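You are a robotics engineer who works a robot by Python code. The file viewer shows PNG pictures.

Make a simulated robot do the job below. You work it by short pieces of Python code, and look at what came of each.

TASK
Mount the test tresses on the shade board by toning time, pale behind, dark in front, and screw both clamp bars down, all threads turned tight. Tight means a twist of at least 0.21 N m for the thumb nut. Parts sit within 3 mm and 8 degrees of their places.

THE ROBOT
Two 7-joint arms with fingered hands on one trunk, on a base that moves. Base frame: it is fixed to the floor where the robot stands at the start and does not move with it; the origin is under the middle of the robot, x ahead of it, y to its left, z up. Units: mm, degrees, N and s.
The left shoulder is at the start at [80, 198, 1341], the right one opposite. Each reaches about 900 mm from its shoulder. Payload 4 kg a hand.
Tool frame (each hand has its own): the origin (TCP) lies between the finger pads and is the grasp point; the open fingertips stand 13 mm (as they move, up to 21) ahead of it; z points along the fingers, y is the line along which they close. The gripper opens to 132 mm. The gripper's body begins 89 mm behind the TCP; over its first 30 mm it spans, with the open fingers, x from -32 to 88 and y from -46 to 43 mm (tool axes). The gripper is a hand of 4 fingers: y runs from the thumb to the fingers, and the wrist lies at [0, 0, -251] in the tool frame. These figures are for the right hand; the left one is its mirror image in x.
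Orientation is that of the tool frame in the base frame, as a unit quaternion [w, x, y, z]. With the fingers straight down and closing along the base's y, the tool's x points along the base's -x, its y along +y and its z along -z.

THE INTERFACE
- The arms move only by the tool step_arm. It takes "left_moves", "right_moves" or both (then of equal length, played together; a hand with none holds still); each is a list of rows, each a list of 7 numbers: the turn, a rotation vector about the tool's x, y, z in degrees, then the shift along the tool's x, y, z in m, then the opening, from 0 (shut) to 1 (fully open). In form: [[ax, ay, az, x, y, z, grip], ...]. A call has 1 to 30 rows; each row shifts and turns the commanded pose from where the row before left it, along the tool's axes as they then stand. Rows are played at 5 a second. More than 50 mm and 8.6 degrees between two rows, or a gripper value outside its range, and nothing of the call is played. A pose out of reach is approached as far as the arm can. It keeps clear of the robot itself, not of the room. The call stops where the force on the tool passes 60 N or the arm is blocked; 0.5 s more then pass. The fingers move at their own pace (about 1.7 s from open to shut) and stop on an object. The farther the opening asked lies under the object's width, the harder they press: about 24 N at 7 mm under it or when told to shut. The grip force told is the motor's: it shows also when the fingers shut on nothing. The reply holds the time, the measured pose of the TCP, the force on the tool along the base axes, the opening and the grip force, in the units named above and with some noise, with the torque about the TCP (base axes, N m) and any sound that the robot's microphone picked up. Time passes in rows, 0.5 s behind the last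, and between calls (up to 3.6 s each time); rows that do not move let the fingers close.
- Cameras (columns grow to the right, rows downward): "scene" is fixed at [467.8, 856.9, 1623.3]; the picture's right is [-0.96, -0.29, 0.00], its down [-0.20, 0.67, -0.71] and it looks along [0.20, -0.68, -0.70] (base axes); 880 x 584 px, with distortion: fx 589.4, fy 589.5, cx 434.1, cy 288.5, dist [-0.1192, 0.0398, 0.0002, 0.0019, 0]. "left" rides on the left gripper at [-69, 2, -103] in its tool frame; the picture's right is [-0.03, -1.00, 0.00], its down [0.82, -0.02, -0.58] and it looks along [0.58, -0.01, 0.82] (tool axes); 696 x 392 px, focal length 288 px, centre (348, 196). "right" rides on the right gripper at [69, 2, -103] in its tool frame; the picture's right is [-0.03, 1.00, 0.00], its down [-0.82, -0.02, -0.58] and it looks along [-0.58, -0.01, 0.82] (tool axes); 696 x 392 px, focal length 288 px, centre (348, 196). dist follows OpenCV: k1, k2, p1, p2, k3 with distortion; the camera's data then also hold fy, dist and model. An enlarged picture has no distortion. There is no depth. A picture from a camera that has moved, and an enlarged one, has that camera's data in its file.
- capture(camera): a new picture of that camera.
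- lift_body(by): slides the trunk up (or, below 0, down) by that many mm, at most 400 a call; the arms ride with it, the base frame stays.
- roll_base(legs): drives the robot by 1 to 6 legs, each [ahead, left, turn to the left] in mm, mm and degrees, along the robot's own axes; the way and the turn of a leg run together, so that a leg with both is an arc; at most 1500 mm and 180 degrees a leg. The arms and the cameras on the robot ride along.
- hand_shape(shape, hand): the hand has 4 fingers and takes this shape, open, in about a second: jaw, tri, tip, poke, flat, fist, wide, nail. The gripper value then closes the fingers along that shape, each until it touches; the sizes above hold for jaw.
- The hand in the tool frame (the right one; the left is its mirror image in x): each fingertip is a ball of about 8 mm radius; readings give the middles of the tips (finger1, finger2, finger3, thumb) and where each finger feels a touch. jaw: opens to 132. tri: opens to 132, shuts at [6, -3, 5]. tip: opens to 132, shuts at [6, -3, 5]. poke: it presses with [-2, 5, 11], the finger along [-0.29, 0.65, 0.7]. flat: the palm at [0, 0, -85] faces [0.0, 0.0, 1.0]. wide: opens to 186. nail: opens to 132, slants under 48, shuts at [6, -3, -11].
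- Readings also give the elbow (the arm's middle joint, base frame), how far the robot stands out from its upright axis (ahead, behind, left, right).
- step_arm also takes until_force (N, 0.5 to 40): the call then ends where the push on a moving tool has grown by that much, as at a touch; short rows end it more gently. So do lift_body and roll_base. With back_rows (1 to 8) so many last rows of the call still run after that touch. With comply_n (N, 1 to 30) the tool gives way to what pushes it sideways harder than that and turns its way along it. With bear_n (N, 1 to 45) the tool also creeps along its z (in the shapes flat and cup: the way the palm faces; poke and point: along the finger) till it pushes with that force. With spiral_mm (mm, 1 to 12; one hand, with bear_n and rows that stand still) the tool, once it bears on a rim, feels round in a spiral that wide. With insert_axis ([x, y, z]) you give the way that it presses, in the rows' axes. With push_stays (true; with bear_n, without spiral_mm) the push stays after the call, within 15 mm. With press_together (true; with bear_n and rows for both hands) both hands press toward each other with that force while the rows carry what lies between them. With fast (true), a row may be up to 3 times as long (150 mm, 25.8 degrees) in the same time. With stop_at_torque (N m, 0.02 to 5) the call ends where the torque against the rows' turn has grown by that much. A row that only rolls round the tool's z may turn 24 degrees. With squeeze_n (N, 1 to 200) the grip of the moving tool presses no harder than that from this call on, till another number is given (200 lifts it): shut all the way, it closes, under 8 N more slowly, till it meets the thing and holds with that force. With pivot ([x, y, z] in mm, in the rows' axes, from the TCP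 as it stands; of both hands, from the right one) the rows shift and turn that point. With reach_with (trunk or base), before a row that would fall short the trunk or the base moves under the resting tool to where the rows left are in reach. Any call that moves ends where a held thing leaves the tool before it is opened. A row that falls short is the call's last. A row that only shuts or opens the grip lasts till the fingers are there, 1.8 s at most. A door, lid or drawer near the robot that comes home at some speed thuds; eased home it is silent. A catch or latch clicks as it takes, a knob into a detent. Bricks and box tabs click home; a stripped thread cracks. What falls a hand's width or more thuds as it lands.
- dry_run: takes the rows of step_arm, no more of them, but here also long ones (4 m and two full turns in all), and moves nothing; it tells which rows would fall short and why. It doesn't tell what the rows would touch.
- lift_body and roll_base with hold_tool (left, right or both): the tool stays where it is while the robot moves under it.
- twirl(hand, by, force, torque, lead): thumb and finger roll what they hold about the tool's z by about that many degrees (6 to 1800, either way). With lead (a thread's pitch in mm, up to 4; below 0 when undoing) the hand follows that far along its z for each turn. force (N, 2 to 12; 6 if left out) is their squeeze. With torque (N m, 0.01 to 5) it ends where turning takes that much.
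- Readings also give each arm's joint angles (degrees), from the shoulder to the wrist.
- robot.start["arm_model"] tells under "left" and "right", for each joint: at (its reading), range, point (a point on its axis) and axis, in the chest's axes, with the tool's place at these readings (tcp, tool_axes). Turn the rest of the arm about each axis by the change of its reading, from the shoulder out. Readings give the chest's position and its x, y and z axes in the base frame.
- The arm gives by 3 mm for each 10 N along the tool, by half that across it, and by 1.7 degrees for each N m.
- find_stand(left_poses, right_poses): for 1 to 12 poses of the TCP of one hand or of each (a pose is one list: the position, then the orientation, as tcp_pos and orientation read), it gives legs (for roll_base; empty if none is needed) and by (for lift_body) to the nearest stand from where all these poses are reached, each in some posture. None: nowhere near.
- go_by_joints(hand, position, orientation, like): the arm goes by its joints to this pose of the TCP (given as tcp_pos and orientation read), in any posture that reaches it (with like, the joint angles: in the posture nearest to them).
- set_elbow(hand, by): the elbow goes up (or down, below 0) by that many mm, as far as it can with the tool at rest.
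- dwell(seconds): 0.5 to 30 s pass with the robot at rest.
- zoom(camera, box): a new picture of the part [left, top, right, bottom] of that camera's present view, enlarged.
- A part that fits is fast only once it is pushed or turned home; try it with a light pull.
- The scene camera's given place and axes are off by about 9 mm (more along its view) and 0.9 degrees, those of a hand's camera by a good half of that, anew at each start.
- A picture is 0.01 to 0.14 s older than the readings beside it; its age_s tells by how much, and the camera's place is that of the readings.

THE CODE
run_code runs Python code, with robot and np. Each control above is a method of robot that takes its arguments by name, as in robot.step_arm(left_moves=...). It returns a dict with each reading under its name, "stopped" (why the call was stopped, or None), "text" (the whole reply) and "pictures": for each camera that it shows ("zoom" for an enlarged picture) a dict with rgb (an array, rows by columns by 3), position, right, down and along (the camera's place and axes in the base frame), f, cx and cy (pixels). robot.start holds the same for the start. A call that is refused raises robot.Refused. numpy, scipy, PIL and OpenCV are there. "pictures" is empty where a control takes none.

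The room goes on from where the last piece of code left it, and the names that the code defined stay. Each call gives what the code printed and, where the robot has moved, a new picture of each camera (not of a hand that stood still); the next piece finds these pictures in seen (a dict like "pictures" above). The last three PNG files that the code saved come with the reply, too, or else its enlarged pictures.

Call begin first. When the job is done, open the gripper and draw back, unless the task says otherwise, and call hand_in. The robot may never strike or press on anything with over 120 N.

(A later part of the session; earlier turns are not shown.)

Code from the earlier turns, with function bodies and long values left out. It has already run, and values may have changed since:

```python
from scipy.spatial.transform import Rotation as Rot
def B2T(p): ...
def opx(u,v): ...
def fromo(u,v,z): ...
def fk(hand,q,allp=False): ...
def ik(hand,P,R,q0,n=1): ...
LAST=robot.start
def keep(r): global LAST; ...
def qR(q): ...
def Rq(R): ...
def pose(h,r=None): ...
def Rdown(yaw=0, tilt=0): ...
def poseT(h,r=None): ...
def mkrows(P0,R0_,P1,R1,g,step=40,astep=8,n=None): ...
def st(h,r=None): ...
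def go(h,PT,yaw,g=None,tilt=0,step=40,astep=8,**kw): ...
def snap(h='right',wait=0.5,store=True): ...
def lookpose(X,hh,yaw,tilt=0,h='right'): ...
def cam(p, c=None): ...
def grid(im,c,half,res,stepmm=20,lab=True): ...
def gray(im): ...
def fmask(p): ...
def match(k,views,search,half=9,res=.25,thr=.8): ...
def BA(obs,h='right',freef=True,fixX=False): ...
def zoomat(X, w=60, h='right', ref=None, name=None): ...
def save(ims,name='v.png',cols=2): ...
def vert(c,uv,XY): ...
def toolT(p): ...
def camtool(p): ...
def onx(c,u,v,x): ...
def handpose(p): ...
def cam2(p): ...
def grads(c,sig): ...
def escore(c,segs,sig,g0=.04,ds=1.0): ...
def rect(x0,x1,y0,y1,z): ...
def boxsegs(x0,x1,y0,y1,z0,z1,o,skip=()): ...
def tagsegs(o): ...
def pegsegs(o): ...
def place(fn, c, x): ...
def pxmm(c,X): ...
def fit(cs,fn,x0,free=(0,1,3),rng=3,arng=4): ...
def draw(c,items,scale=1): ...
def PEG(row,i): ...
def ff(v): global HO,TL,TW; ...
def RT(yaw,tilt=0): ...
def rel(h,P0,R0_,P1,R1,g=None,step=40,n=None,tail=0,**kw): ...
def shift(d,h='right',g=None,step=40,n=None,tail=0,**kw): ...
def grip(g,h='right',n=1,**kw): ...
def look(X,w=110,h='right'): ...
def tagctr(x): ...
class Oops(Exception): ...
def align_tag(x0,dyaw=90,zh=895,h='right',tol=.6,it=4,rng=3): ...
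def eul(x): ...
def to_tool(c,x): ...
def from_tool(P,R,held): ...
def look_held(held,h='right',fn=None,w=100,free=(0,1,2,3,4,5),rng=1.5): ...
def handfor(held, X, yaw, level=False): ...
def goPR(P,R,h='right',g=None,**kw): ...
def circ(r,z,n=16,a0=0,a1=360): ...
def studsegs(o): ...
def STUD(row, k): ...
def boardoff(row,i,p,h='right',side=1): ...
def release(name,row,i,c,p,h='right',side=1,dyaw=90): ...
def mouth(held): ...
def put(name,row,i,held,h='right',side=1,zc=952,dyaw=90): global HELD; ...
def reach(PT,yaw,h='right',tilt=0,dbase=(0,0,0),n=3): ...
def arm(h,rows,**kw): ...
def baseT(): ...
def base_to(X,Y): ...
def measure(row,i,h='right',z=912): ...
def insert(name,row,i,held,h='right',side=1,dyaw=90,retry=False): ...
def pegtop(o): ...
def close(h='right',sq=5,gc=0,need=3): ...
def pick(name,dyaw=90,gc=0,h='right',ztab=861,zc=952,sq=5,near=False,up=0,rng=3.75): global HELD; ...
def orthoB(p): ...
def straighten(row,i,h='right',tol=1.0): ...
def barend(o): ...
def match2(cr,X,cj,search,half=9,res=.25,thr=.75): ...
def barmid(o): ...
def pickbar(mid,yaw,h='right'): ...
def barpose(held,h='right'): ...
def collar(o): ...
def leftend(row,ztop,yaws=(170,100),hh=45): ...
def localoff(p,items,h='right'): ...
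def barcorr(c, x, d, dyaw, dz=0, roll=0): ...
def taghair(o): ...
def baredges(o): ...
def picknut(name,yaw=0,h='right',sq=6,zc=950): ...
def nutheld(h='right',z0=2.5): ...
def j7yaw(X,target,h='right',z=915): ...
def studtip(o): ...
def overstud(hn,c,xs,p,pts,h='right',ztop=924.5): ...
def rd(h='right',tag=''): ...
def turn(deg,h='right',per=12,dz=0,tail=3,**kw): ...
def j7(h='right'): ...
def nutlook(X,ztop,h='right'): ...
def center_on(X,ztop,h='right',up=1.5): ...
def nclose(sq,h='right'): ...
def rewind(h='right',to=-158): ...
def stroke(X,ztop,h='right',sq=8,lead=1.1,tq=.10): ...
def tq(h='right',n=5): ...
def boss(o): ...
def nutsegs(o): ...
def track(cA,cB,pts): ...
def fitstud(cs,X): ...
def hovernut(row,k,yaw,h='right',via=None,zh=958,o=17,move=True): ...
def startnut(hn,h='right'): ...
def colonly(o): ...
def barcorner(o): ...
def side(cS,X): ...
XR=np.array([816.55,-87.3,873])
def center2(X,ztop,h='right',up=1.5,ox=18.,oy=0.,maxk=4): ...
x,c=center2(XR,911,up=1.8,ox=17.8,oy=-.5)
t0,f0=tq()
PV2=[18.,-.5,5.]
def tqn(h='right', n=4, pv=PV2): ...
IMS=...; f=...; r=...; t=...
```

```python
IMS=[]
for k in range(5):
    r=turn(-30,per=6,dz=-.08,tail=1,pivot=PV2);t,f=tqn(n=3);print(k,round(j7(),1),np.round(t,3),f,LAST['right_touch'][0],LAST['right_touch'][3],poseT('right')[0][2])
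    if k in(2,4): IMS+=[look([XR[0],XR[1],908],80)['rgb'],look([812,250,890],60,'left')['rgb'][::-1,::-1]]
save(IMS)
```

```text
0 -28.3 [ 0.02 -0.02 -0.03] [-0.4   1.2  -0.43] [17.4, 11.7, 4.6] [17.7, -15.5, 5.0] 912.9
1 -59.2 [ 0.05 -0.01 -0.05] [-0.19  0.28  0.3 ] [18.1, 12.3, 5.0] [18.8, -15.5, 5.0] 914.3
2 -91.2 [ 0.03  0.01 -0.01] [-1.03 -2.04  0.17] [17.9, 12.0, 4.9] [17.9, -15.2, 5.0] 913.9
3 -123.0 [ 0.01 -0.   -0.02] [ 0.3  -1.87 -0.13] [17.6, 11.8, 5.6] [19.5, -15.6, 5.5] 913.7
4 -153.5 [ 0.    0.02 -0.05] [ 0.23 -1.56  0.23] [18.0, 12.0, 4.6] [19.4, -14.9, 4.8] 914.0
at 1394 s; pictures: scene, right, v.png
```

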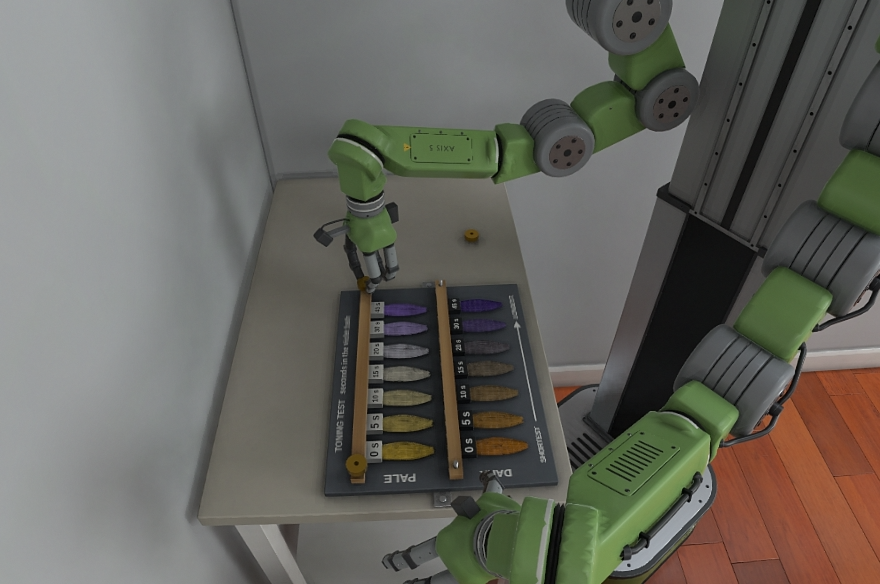

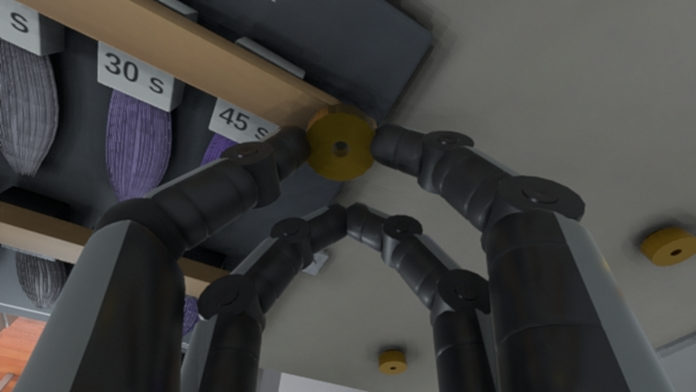

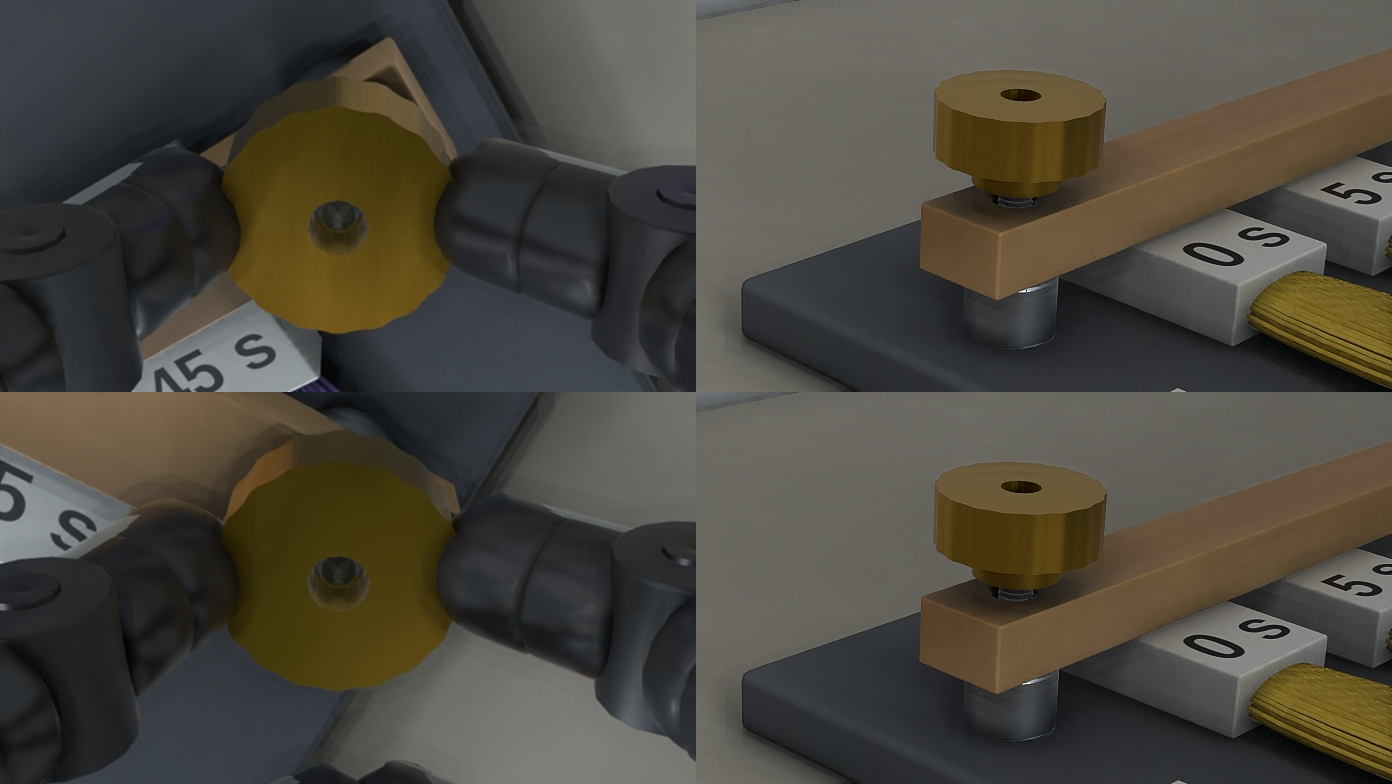

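```python
grip(.34,'right',n=3);shift([0,0,35],'right',step=10);st('right')
XL=np.array([816.2,263.,873])
P,e=poseT('right');yaw=e[0]
for y in (yaw,yaw+20,yaw+40): print(y,reach([XL[0],XL[1],917],y))
```

```text
right T [802.11 -95.82 949.2 ] ypr [-149.76   -0.26   -0.32] F [-0.21  0.6  -0.2 ] gap 45.2 gf 0.1 q [23.9, -33.3, 90.2, 49.3, 129.7, 134.4, -158.9]
-149.76254257322327 (0.0, array([ -13.,   37.,   31.,   25.,  143.,  113., -109.]))
-129.76254257322327 (0.0, array([ -13.,   37.,   32.,   23.,  143.,  113., -129.]))
-109.76254257322327 (0.0, array([ -13.,   37.,   33.,   22.,  143.,  112., -148.]))
at 1397 s; pictures: scene, right
```

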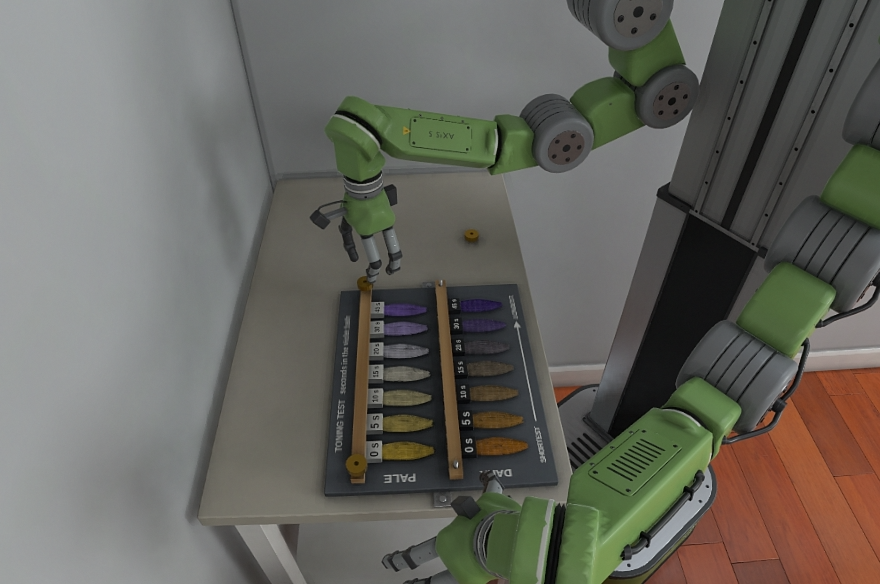

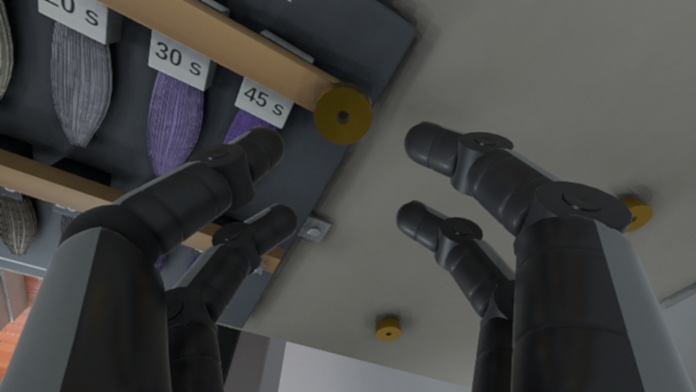

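```python
goPR([XL[0],XL[1],950],RT(-135),'right',g=.22,step=30,tail=1);st('right')
turn(-(j7()+152)/.92,per=23,tail=1);st('right')
P,e=poseT('right');R=RT(e[0])
goPR([XL[0],XL[1],934],R,'right',step=10,tail=1)
x,s,c=nutlook(XL,915);print(x,s)
rel('right',c['P'],c['R'],x[:3]+[0,0,6],R,step=6)
IMS=[]
x,r=stroke(XL,915,sq=7,lead=1.0,tq=.10)
IMS.append(look([812,250,890],60,'left')['rgb'][::-1,::-1]);save(IMS)
```

```text
right T [814.95 259.74 949.6 ] ypr [-134.93   -0.14   -0.09] F [0.57 0.12 0.2 ] gap 28.6 gf 0.1 q [-13.4, 33.2, 41.3, 22.7, 139.0, 119.9, -127.3]
right T [815.07 261.92 949.3 ] ypr [-108.23    0.2     0.15] F [-0.18  0.38  0.4 ] gap 28.6 gf 0.1 q [-13.1, 33.0, 43.8, 18.9, 140.8, 117.4, -152.8]
[815.65 263.27 915.12   0.  ] 0.715680783539516
  nut [815.29 262.84 914.71] 0.71 err [-0.65 -0.52  0.21]
   P [816.35 262.85 915.2 ] yaw -75.8 F [-0.   -2.92 -0.08] Tq [-0.01, 0.01, 0.01] gap 0.2 7.4 j7 170.2 | None
at 1415 s; pictures: scene, right, v.png
```

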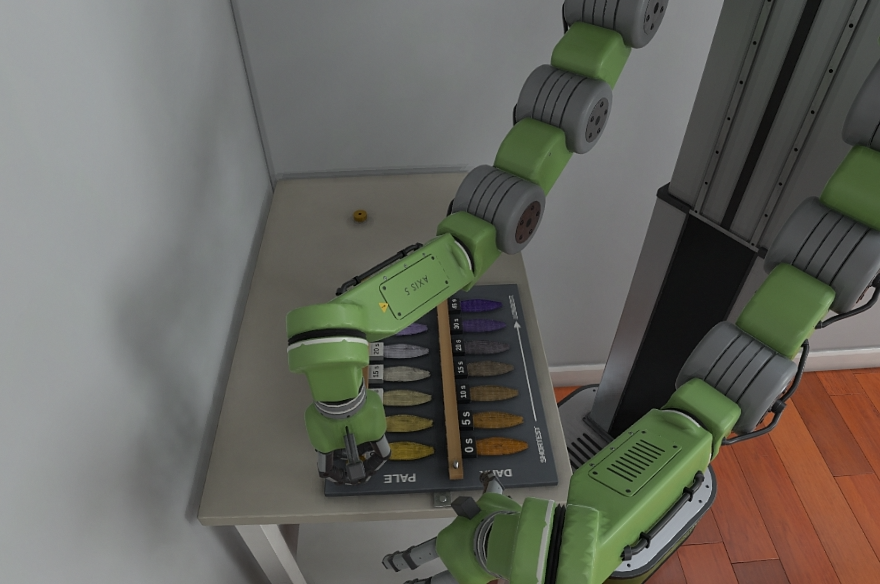

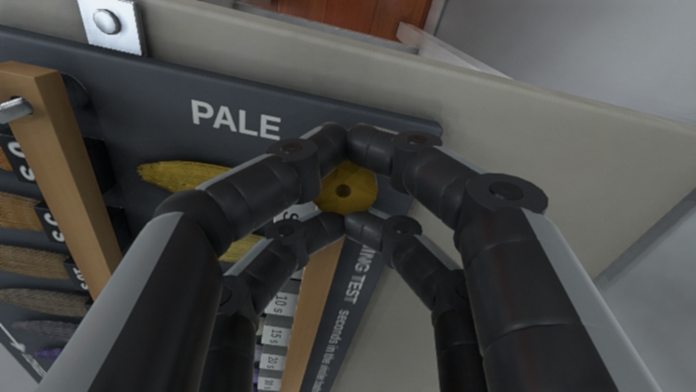

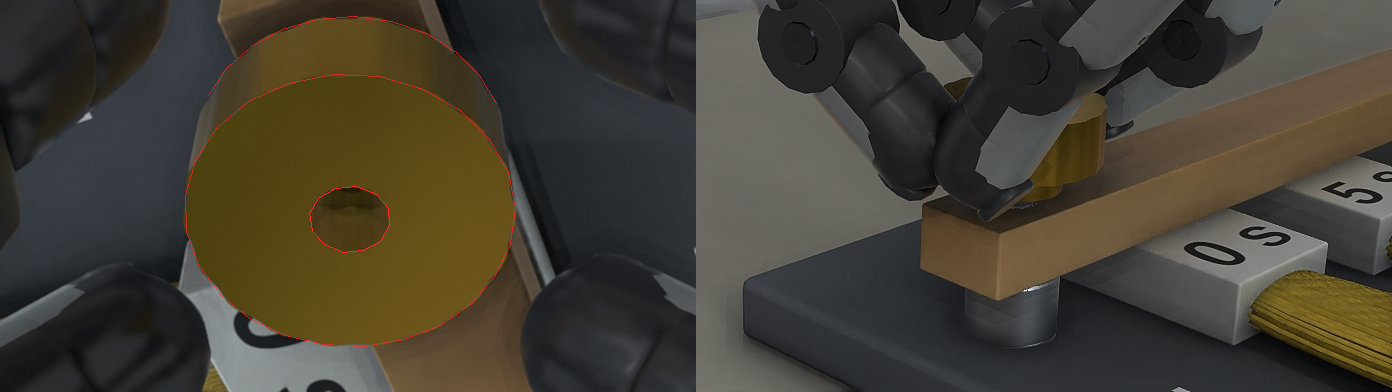

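```python
rewind(to=-152);st('right')
IMS=[]
shift([0,0,25],'right',step=10)
cS=look([812,255,895],50,'left');IMS.append(cS['rgb'][::-1,::-1])
x,s=fit(cS,nutsegs,[*XL[:2],914,0],free=(0,1,2),rng=2);print(x,s)
x,s,c=nutlook(XL,914);print(x,s);IMS.append(draw(c,[(nutsegs,x)]))
save(IMS)
```

```text
right T [815.8  264.31 919.1 ] ypr [-85.94   0.34  -0.12] F [ 0.93  0.84 -0.3 ] gap 29.9 gf 0.0 q [-13.4, 35.8, 36.8, 18.4, 143.9, 111.2, -171.7]
[815.53 263.99 914.64   0.  ] 0.7845733567035449
[815.41 262.44 914.88   0.  ] 0.7330914675206448
at 1423 s; pictures: scene, right, v.png
```

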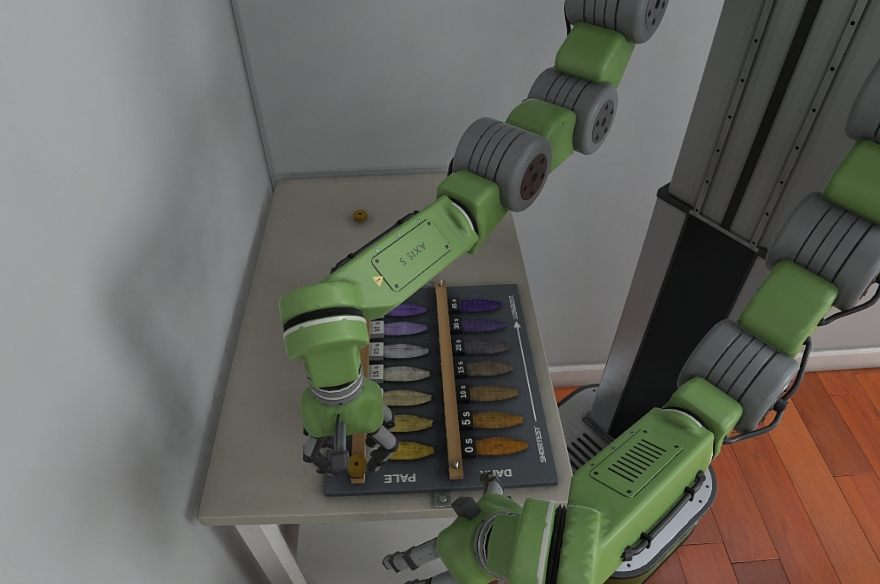

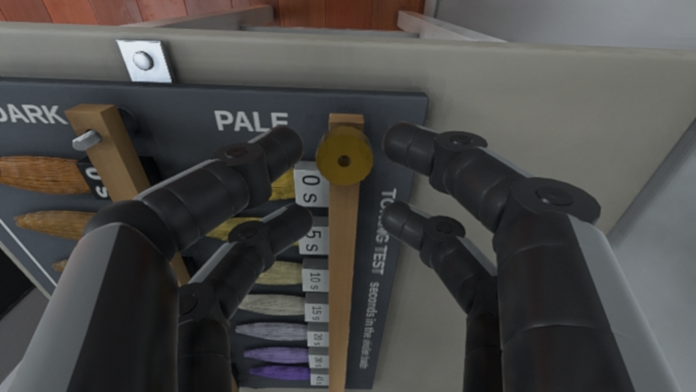

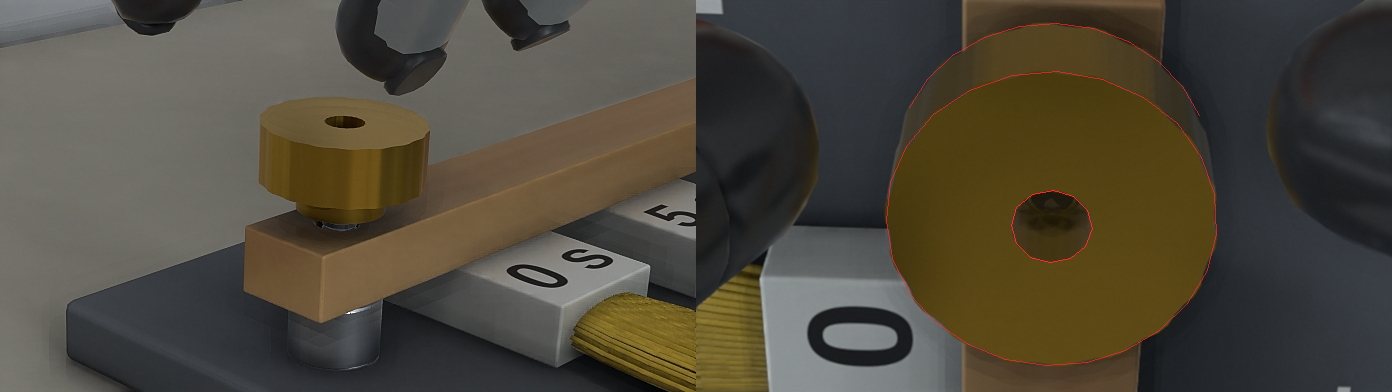

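```python
print(LAST['chest position'])
r=keep(robot.lift_body(by=-90,hold_tool='both'));print(r['stopped'],r['chest position'],r['right_elbow'],r['left_elbow']);st('right');st('left')
for yaw in (0,90,180,-90,-135):
    R=RT(yaw);P=np.array([XL[0],XL[1],915])-R@[18,0,0];print(yaw,reach(P,yaw))
```

```text
[260.8, 37.8, 1358.5]
None [261.1, 37.7, 1320.9] [567.9, 233.1, 1222.1] [270.3, 406.3, 1083.0]
right T [814.95 262.49 942.9 ] ypr [-86.2    0.36  -0.28] F [-0.53  0.29  0.1 ] gap 29.9 gf 0.1 q [-13.3, 36.4, 52.7, 3.3, 142.9, 113.2, -172.5]
left T [697.27 373.36 944.2 ] ypr [125.11 -16.36 -27.72] F [-0.51 -0.56  0.  ] gap 130.8 gf 0.0 q [3.0, 33.2, 10.7, 67.1, 157.7, 143.4, -43.2]
0 (249.5, array([ -28.,   78.,  -25.,    3.,  125.,   52., -171.]))
90 (0.0, array([-14.,  41.,  27.,  28., 140., 119.,   9.]))
180 (0.0, array([-15.,  30.,  45.,  22., 139., 119., -81.]))
-90 (0.0, array([ -12.,   30.,   55.,    6.,  144.,  111., -169.]))
-135 (0.0, array([ -13.,   28.,   52.,   15.,  141.,  116., -125.]))
at 1424 s; pictures: scene
```

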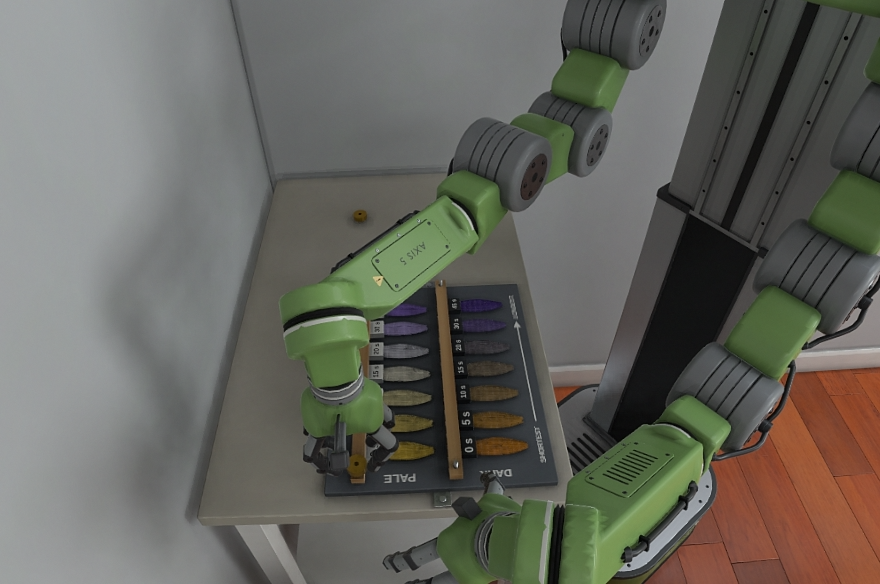

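```python
turn(28,per=14,tail=1);st('right')
P,e=poseT('right');R=RT(e[0]);grip(.34,'right',n=2)
goPR(np.array([XL[0],XL[1],934])-R@[18,0,0],R,'right',step=10,tail=1);st('right')
print(LAST['chest position'])
def orbitrows(deg,per=8,dz=0,g=0.,pv=PV2):
    n=int(np.ceil(abs(deg)/per));a=deg/n;p=np.array([pv[0],pv[1],0.]);d=(p-Rot.from_euler('z',a,degrees=True).apply(p))/1000
    return [[0,0,a,float(d[0]),float(d[1]),dz/n/1000,g]]*n
r=robot.dry_run(right_moves=[[0,0,0,0,0,.018,.34]]+orbitrows(300,per=12,g=.34));print(r['text'][:900])
```

```text
right T [815.42 263.81 942.4 ] ypr [-113.98    0.3     0.12] F [-0.73 -0.27  0.  ] gap 29.9 gf 0.0 q [-13.3, 34.7, 45.9, 18.7, 137.4, 123.2, -150.2]
right T [808.12 245.28 933.6 ] ypr [-113.98    0.2     0.16] F [ 0.85  0.02 -0.4 ] gap 44.4 gf 0.0 q [-12.6, 27.3, 52.0, 21.1, 136.5, 124.8, -151.9]
[260.1, 36.5, 1313.5]
every row is in reach
right fingertips at the last pose, as now bent (base frame): [[702.0, 542.0, 910.0], [731.0, 522.0, 910.0], [697.0, 472.0, 911.0], [667.0, 494.0, 911.0]]
at 1427 s; pictures: scene, right
```

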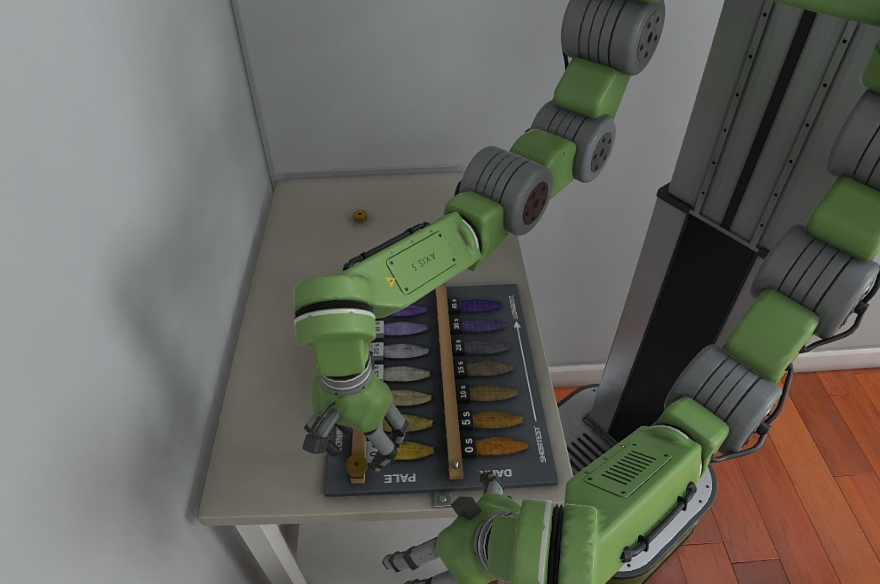

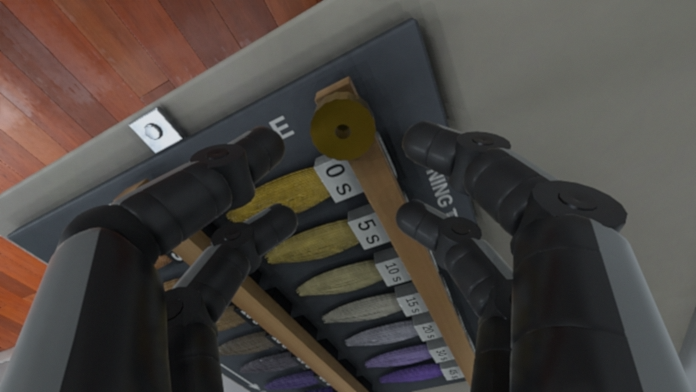

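```python
def stroke2(X,ztop,h='right',sq=10,lead=1.0,lim=.11,jmax=158,chunk=60,up=1.8):
    x,c=center2(X,ztop,h,up=up,ox=17.9,oy=-.6);IMS.append(draw(c,[(nutsegs,x)]));r=nclose(sq,h)
    tch=r[h+'_touch'];print('  touch',tch)
    if tch[0] is None or tch[3] is None: raise Oops('no pinch')
    tot=0;t=[0,0,0]
    while j7(h)<jmax-8:
        d=min(chunk,(jmax-j7(h))/.98)
        j0=j7(h);r=turn(d,h,per=6,dz=lead*d/360,tail=1,pivot=PV2,stop_at_torque=.14);tot+=d if not r['stopped'] else (j7(h)-j0)/.95
        t,f=tqn(h,n=2);print('   ',round(tot),round(j7(h)),np.round(t,2),f,round(poseT(h)[0][2],1),r['stopped'] and r['stopped'][:50])
        if t[2]>lim or r['stopped']: break
    return x,tot,t[2]
def rewind2(h='right',to=-150):
    grip(.34,h,n=3);shift([0,0,1.5],h)
    while j7(h)>to+6:
        d=min(170,(j7(h)-to)/1.0);turn(-d,h,per=8,tail=1,pivot=PV2)
IMS=[]
x,s,c=nutlook(XL,914.8);R=RT(np.degrees(np.arctan2(-c['R'][1,0],-c['R'][0,0])))
rel('right',c['P'],c['R'],x[:3]+[0,0,5]-R@[18,-.6,0],R,step=6)
x,tot,t=stroke2(XL,914.7)
rewind2()
cS=look([812,255,895],50,'left');IMS.append(cS['rgb'][::-1,::-1]);save(IMS)
```

```text
nut [816.05 263.28 913.19] 0.76 err [-0.19 -0.52 -0.74]
  touch [[19.1, 13.0, 5.3], None, None, [18.1, -13.8, 4.1]]
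    60 -91 [-0.   -0.01  0.02] [-1.19 -2.5   0.  ] 915.5 None
    120 -30 [-0.02 -0.01  0.03] [-1.98 -2.33 -0.3 ] 914.9 None
    180 29 [-0.02  0.01  0.01] [-2.   -2.85 -0.6 ] 916.0 None
    240 85 [ 0.   -0.03  0.04] [-3.  -2.4  0.4] 915.1 None
    300 139 [-0.03 -0.    0.  ] [-0.74 -2.44 -0.1 ] 915.1 None
    319 157 [ 0.03 -0.02  0.03] [-0.98 -2.2   1.45] 914.1 None
at 1464 s; pictures: scene, right, v.png
```

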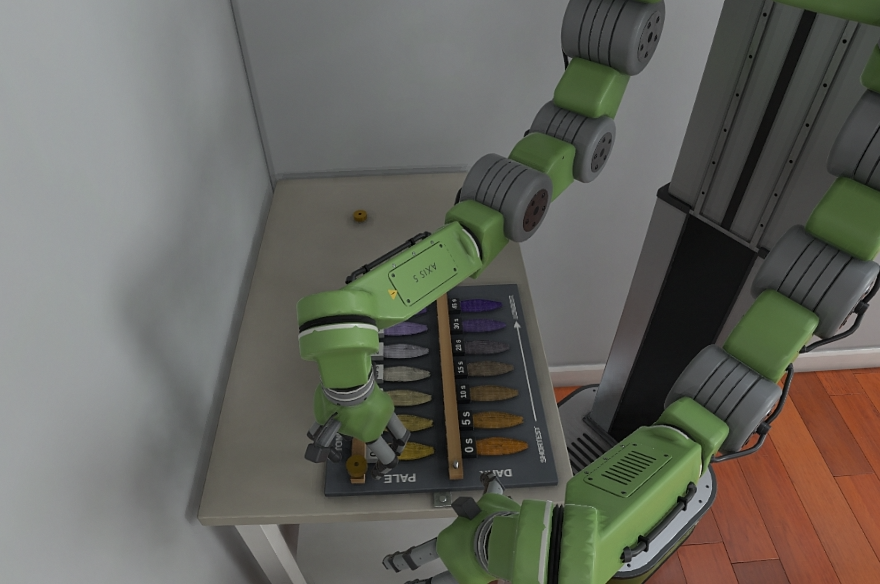

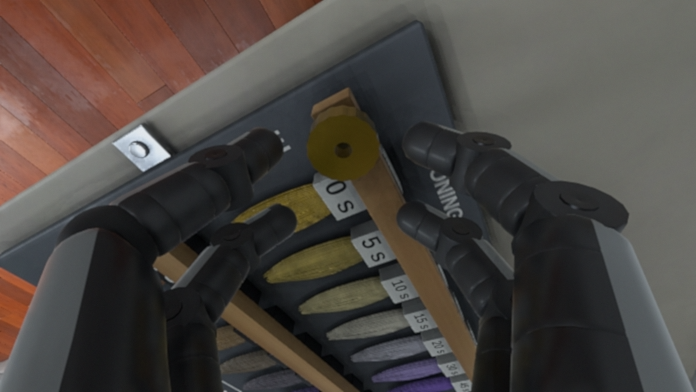

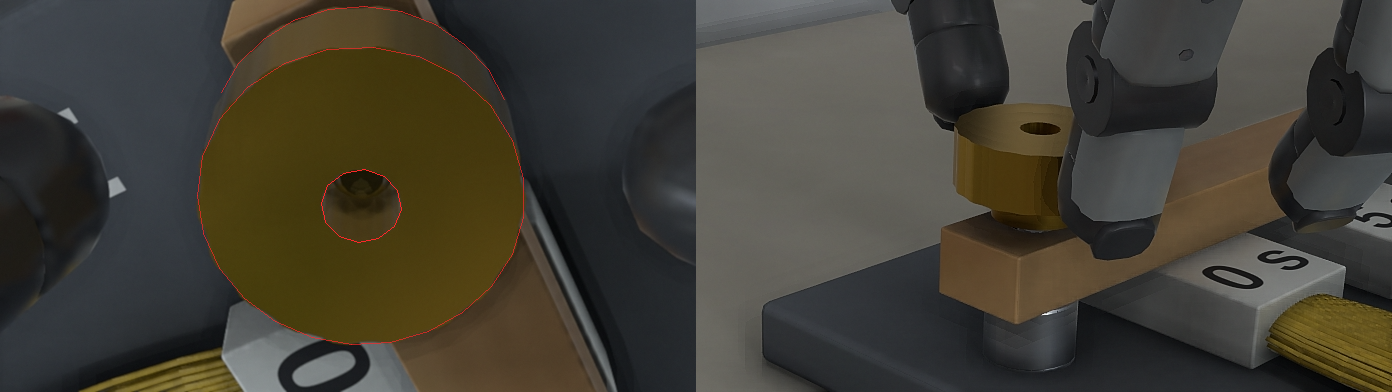

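```python
IMS=[]
x,tot,t=stroke2(XL,912.7,lim=.08,up=2.2)
cS=look([812,255,895],50,'left');IMS.append(cS['rgb'][::-1,::-1])
if t<.08:
    rewind2();cS=look([812,255,895],50,'left');IMS.append(cS['rgb'][::-1,::-1])
save(IMS)
```

```text
nut [816.45 263.59 913.31] 0.76 err [ 0.15 -0.01  0.14]
  touch [[16.8, 14.3, 4.6], None, None, [18.7, -13.5, 3.5]]
    60 -90 [0.01 0.   0.02] [-0.22  0.29 -0.55] 913.8 None
    120 -30 [ 0.01 -0.01  0.01] [ 0.85  0.61 -0.05] 915.1 None
    180 29 [-0.01 -0.04  0.06] [-1.68 -0.26 -0.45] 914.5 None
    240 85 [0.01 0.   0.02] [ 2.3   1.74 -0.45] 913.8 None
    300 140 [-0. -0. -0.] [-1.45  1.3  -1.15] 915.0 None
    319 157 [-0.05 -0.03  0.04] [-0.15  1.85 -0.5 ] 915.3 None
at 1502 s; pictures: scene, v.png
```

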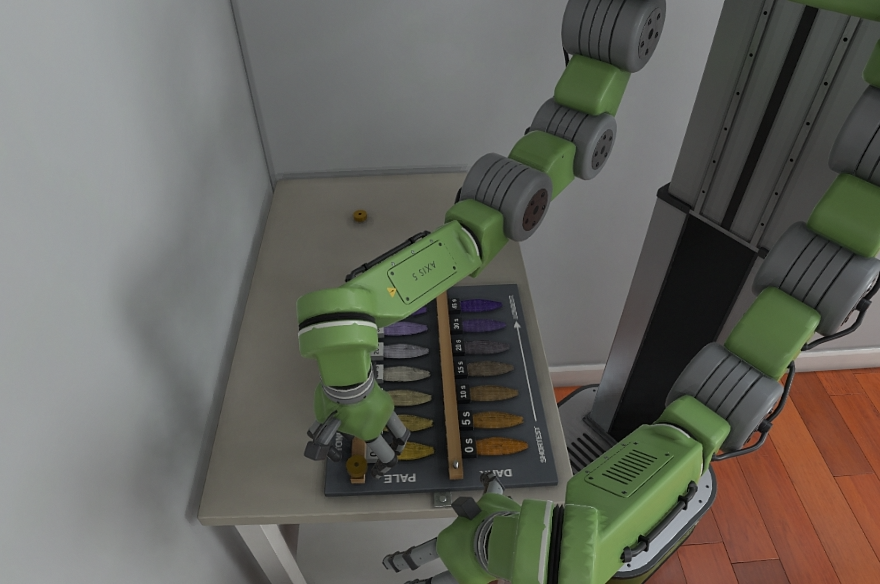

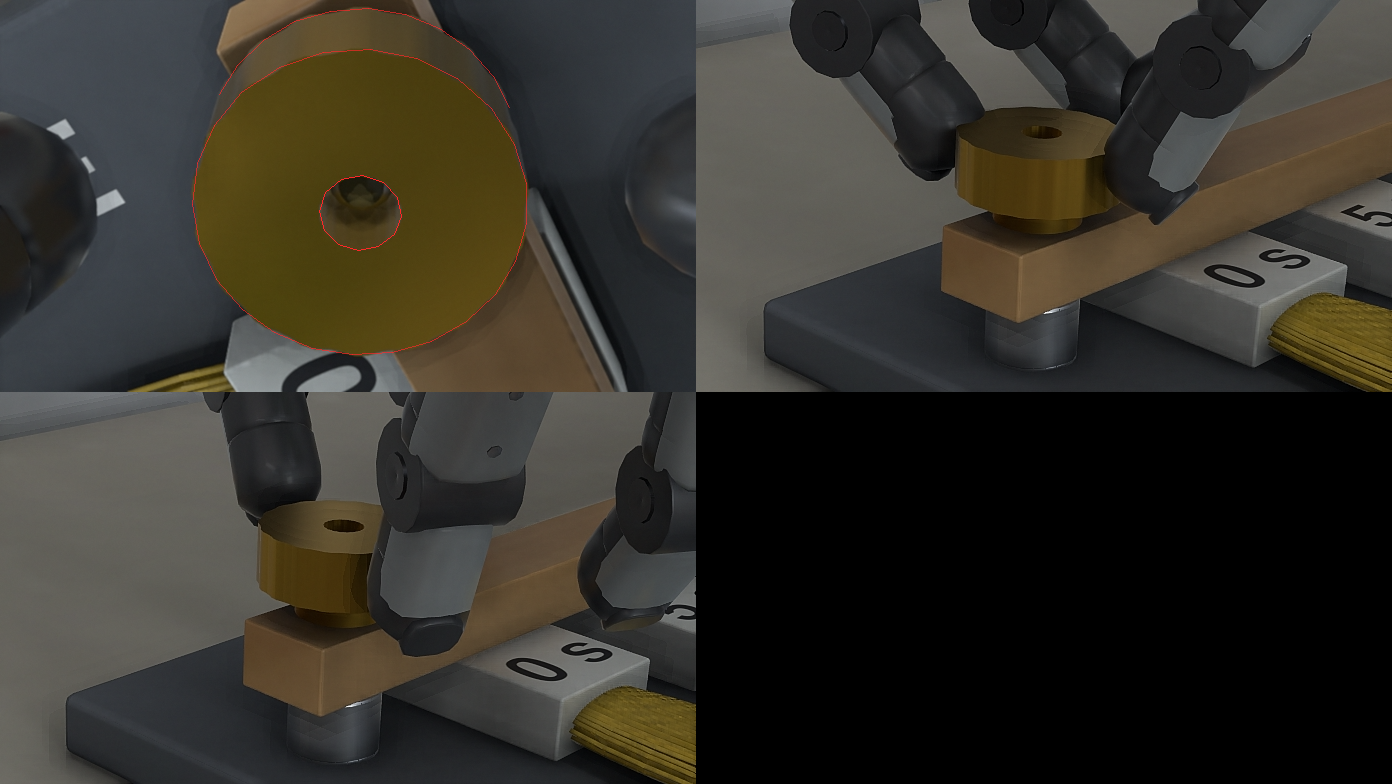

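```python
IMS=[]
x,tot,t=stroke2(XL,912.2,lim=.11,up=2.0,chunk=20,sq=16)
cS=look([812,255,895],50,'left');IMS.append(cS['rgb'][::-1,::-1])
save(IMS)
```

```text
nut [815.61 263.53 912.07] 0.76 err [ 0.09  0.01 -0.  ]
  touch [[18.7, 13.0, 4.2], None, None, [18.3, -13.8, 5.4]]
    20 -129 [-0.03  0.    0.04] [ 1.69 -1.38 -0.05] 912.4 None
    40 -110 [0.   0.02 0.03] [-0.63 -0.15 -0.3 ] 914.0 None
    60 -89 [-0.03  0.05  0.03] [-1.52 -0.11 -0.15] 913.2 None
    80 -69 [-0.02  0.07  0.04] [-0.69 -0.92  0.15] 913.5 None
    100 -49 [0.01 0.05 0.01] [-1.9   0.93  0.35] 913.8 None
    120 -29 [0.01 0.04 0.02] [1.24 1.74 0.15] 913.9 None
    140 -9 [ 0.    0.   -0.03] [-0.06  0.13 -0.4 ] 914.1 None
    160 11 [-0.01  0.01  0.  ] [2.13 1.11 0.25] 913.0 None
    180 31 [0.02 0.   0.03] [ 1.83 -0.06  0.4 ] 913.2 None
    200 50 [ 0.03 -0.01  0.01] [ 1.38  0.63 -0.05] 913.0 None
    220 69 [ 0.06 -0.03  0.05] [ 0.53  2.73 -0.2 ] 914.8 None
    240 87 [ 0.03 -0.04  0.05] [ 0.93  2.06 -0.1 ] 914.0 None
    260 105 [-0.   -0.06  0.03] [ 1.59  2.15 -1.05] 913.5 None
    280 123 [ 0.05 -0.05  0.02] [ 1.56  0.83 -0.45] 913.6 None
    300 142 [ 0.   -0.02  0.03] [ 2.53  0.87 -0.25] 914.1 None
    317 157 [-0.04 -0.01  0.05] [ 2.71 -0.42 -0.3 ] 912.8 None
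at 1545 s; pictures: scene, right, v.png
```

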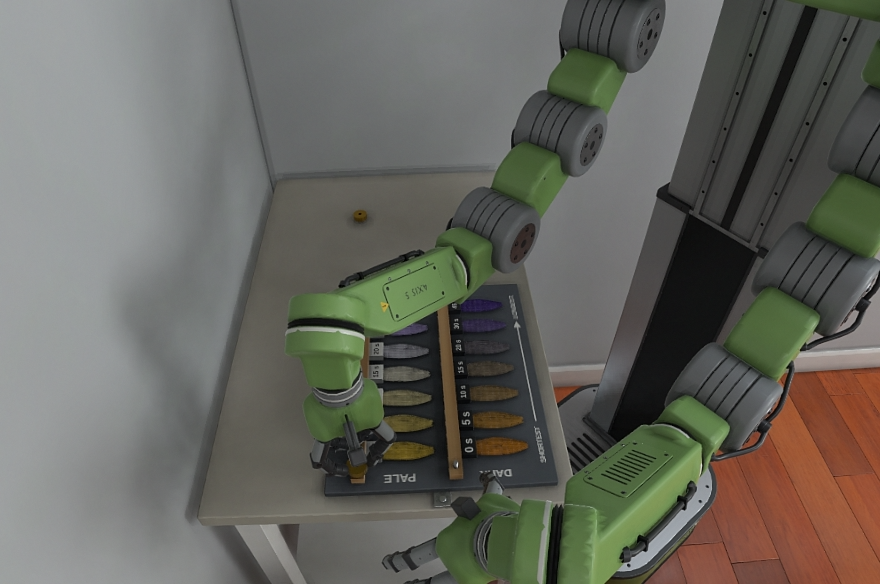

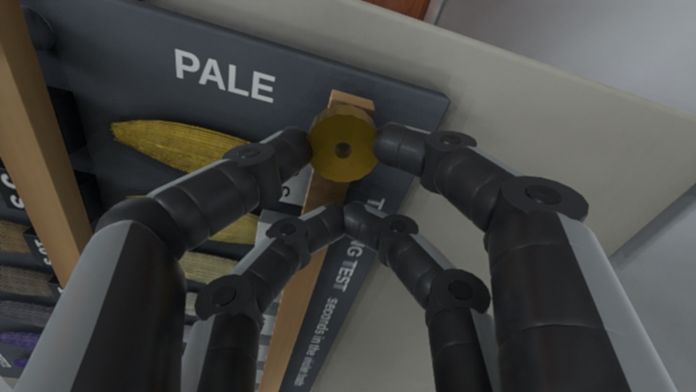

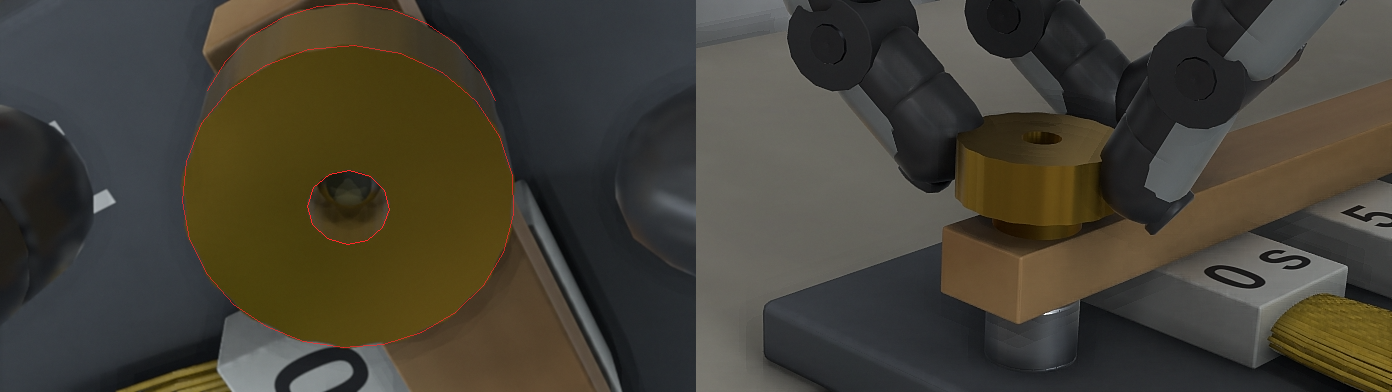

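```python
IMS=[]
rewind2()
x,tot,t=stroke2(XL,911.3,lim=.11,up=2.0,chunk=15,sq=18)
cS=look([812,255,895],50,'left');IMS.append(cS['rgb'][::-1,::-1])
save(IMS)
```

```text
nut [815.37 262.79 911.4 ] 0.76 err [-0.46  0.17 -0.1 ]
  touch [[18.4, 12.9, 3.4], None, None, [19.8, -13.6, 5.0]]
    15 -135 [0.01 0.03 0.02] [-0.17 -0.95  0.2 ] 912.5 None
    30 -120 [-0.    0.01  0.05] [ 1.24 -1.6  -0.15] 913.6 None
    45 -105 [0.01 0.04 0.05] [-1.14 -1.61  0.55] 912.2 None
    60 -90 [-0.03 -0.02  0.04] [-0.12 -0.49 -0.7 ] 913.2 None
    75 -75 [0.02 0.01 0.04] [ 0.98 -0.08  2.4 ] 911.4 None
    90 -60 [0.02 0.02 0.09] [ 0.76 -1.01  2.  ] 912.3 None
    105 -45 [ 0.   -0.01  0.11] [ 2.37 -0.35 -0.3 ] 911.0 None
    120 -30 [-0.02 -0.01  0.13] [ 2.14 -0.69 -0.05] 911.5 None
at 1577 s; pictures: scene, right, v.png
```

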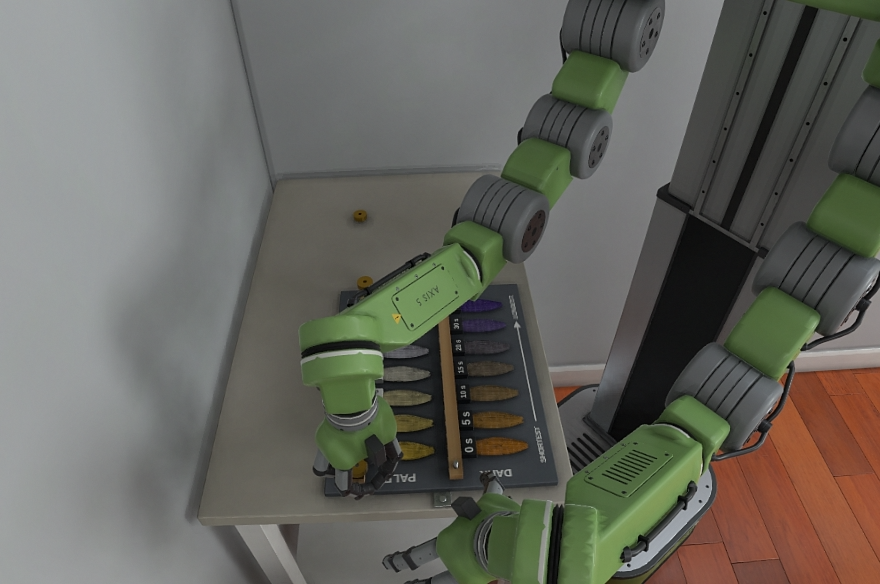

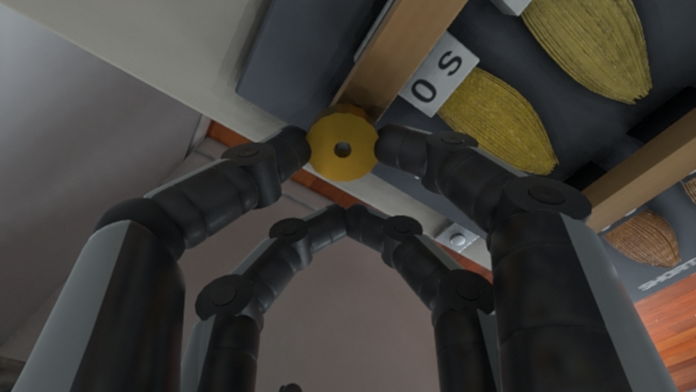

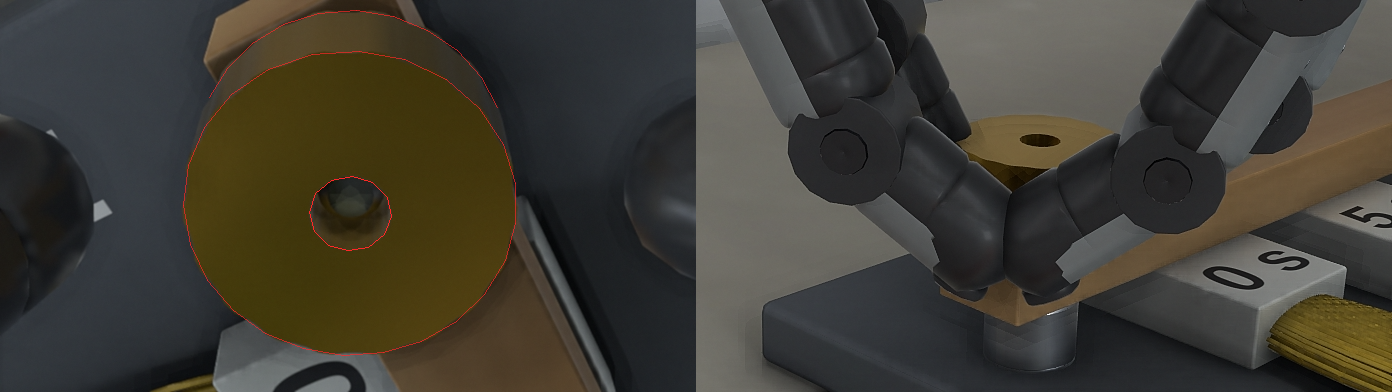

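```python
grip(.34,'right',n=3);shift([0,0,35],'right',step=10)
cS=look([812,255,895],50,'left');IMS=[cS['rgb'][::-1,::-1]]
def gonut(X,ztop,yaw,h='right',zh=950,j=-150,via=None):
    P,e=poseT(h)
    if P[2]<zh-8: shift([0,0,zh-P[2]],h,step=10)
    R=RT(yaw);goPR(np.array([X[0],X[1],zh])-R@[18,0,0],R,h,g=.34,step=30,tail=1)
    if j is not None:
        while abs(j7(h)-j)>8:
            turn(float(np.clip((j-j7(h))/.97,-170,170)),h,per=8,tail=1,pivot=PV2)
    R=RT(poseT(h)[1][0]);goPR(np.array([X[0],X[1],ztop+20])-R@[18,0,0],R,h,step=10,tail=1)
    x,s,c=nutlook(X,ztop,h);print('  seen',x[:3],round(s,2))
    if s<.42: save([draw(c,[(nutsegs,x)])]);raise Oops('fit')
    R=RT(np.degrees(np.arctan2(-c['R'][1,0],-c['R'][0,0])))
    rel(h,c['P'],c['R'],np.array([x[0],x[1],ztop+5])-R@[18,-.6,0],R,step=6);st(h)
    return x
P,e=poseT('right');print(e)
x=gonut(XR,911.5,e[0]+10,j=-130)
x,tot,t=stroke2(XR,911.5,lim=.15,up=2.0,chunk=15,sq=20)
save(IMS)
```

```text
[125.05  -0.25  -0.05]
  seen [817.33 -86.51 911.03] 0.75
right T [798.23 -87.79 918.2 ] ypr [174.69   0.    -0.  ] F [-0.13 -0.06  0.1 ] gap 46.2 gf 0.1 q [22.7, -29.2, 81.3, 59.2, 122.9, 144.2, -129.4]
  nut [816.6  -86.41 911.27] 0.75 err [-0.14 -0.4  -0.02]
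  touch [[18.7, 12.6, 5.5], None, None, [19.2, -14.2, 5.0]]
    15 -115 [0.02 0.03 0.04] [-2.18  1.18  0.35] 913.7 None
    30 -102 [ 0.06 -0.02  0.03] [-0.45  0.84 -0.2 ] 911.7 None
    45 -89 [0.02 0.01 0.04] [-1.46  1.14 -0.6 ] 912.0 None
    60 -73 [0.02 0.02 0.07] [ 1.56  0.67 -0.1 ] 913.4 None
    75 -57 [0.05 0.03 0.1 ] [-1.51 -0.22  0.15] 912.9 None
    90 -44 [-0.01  0.01  0.09] [-0.07  0.71 -0.3 ] 912.6 None
    105 -30 [0.02 0.01 0.13] [-1.06 -2.28  0.05] 912.4 None
    120 -15 [0.   0.02 0.14] [ 1.13 -1.45 -0.05] 912.1 None
    135 0 [ 0.02 -0.02  0.17] [-1.48 -0.76 -0.05] 911.9 None
at 1612 s; pictures: scene, right, v.png
```

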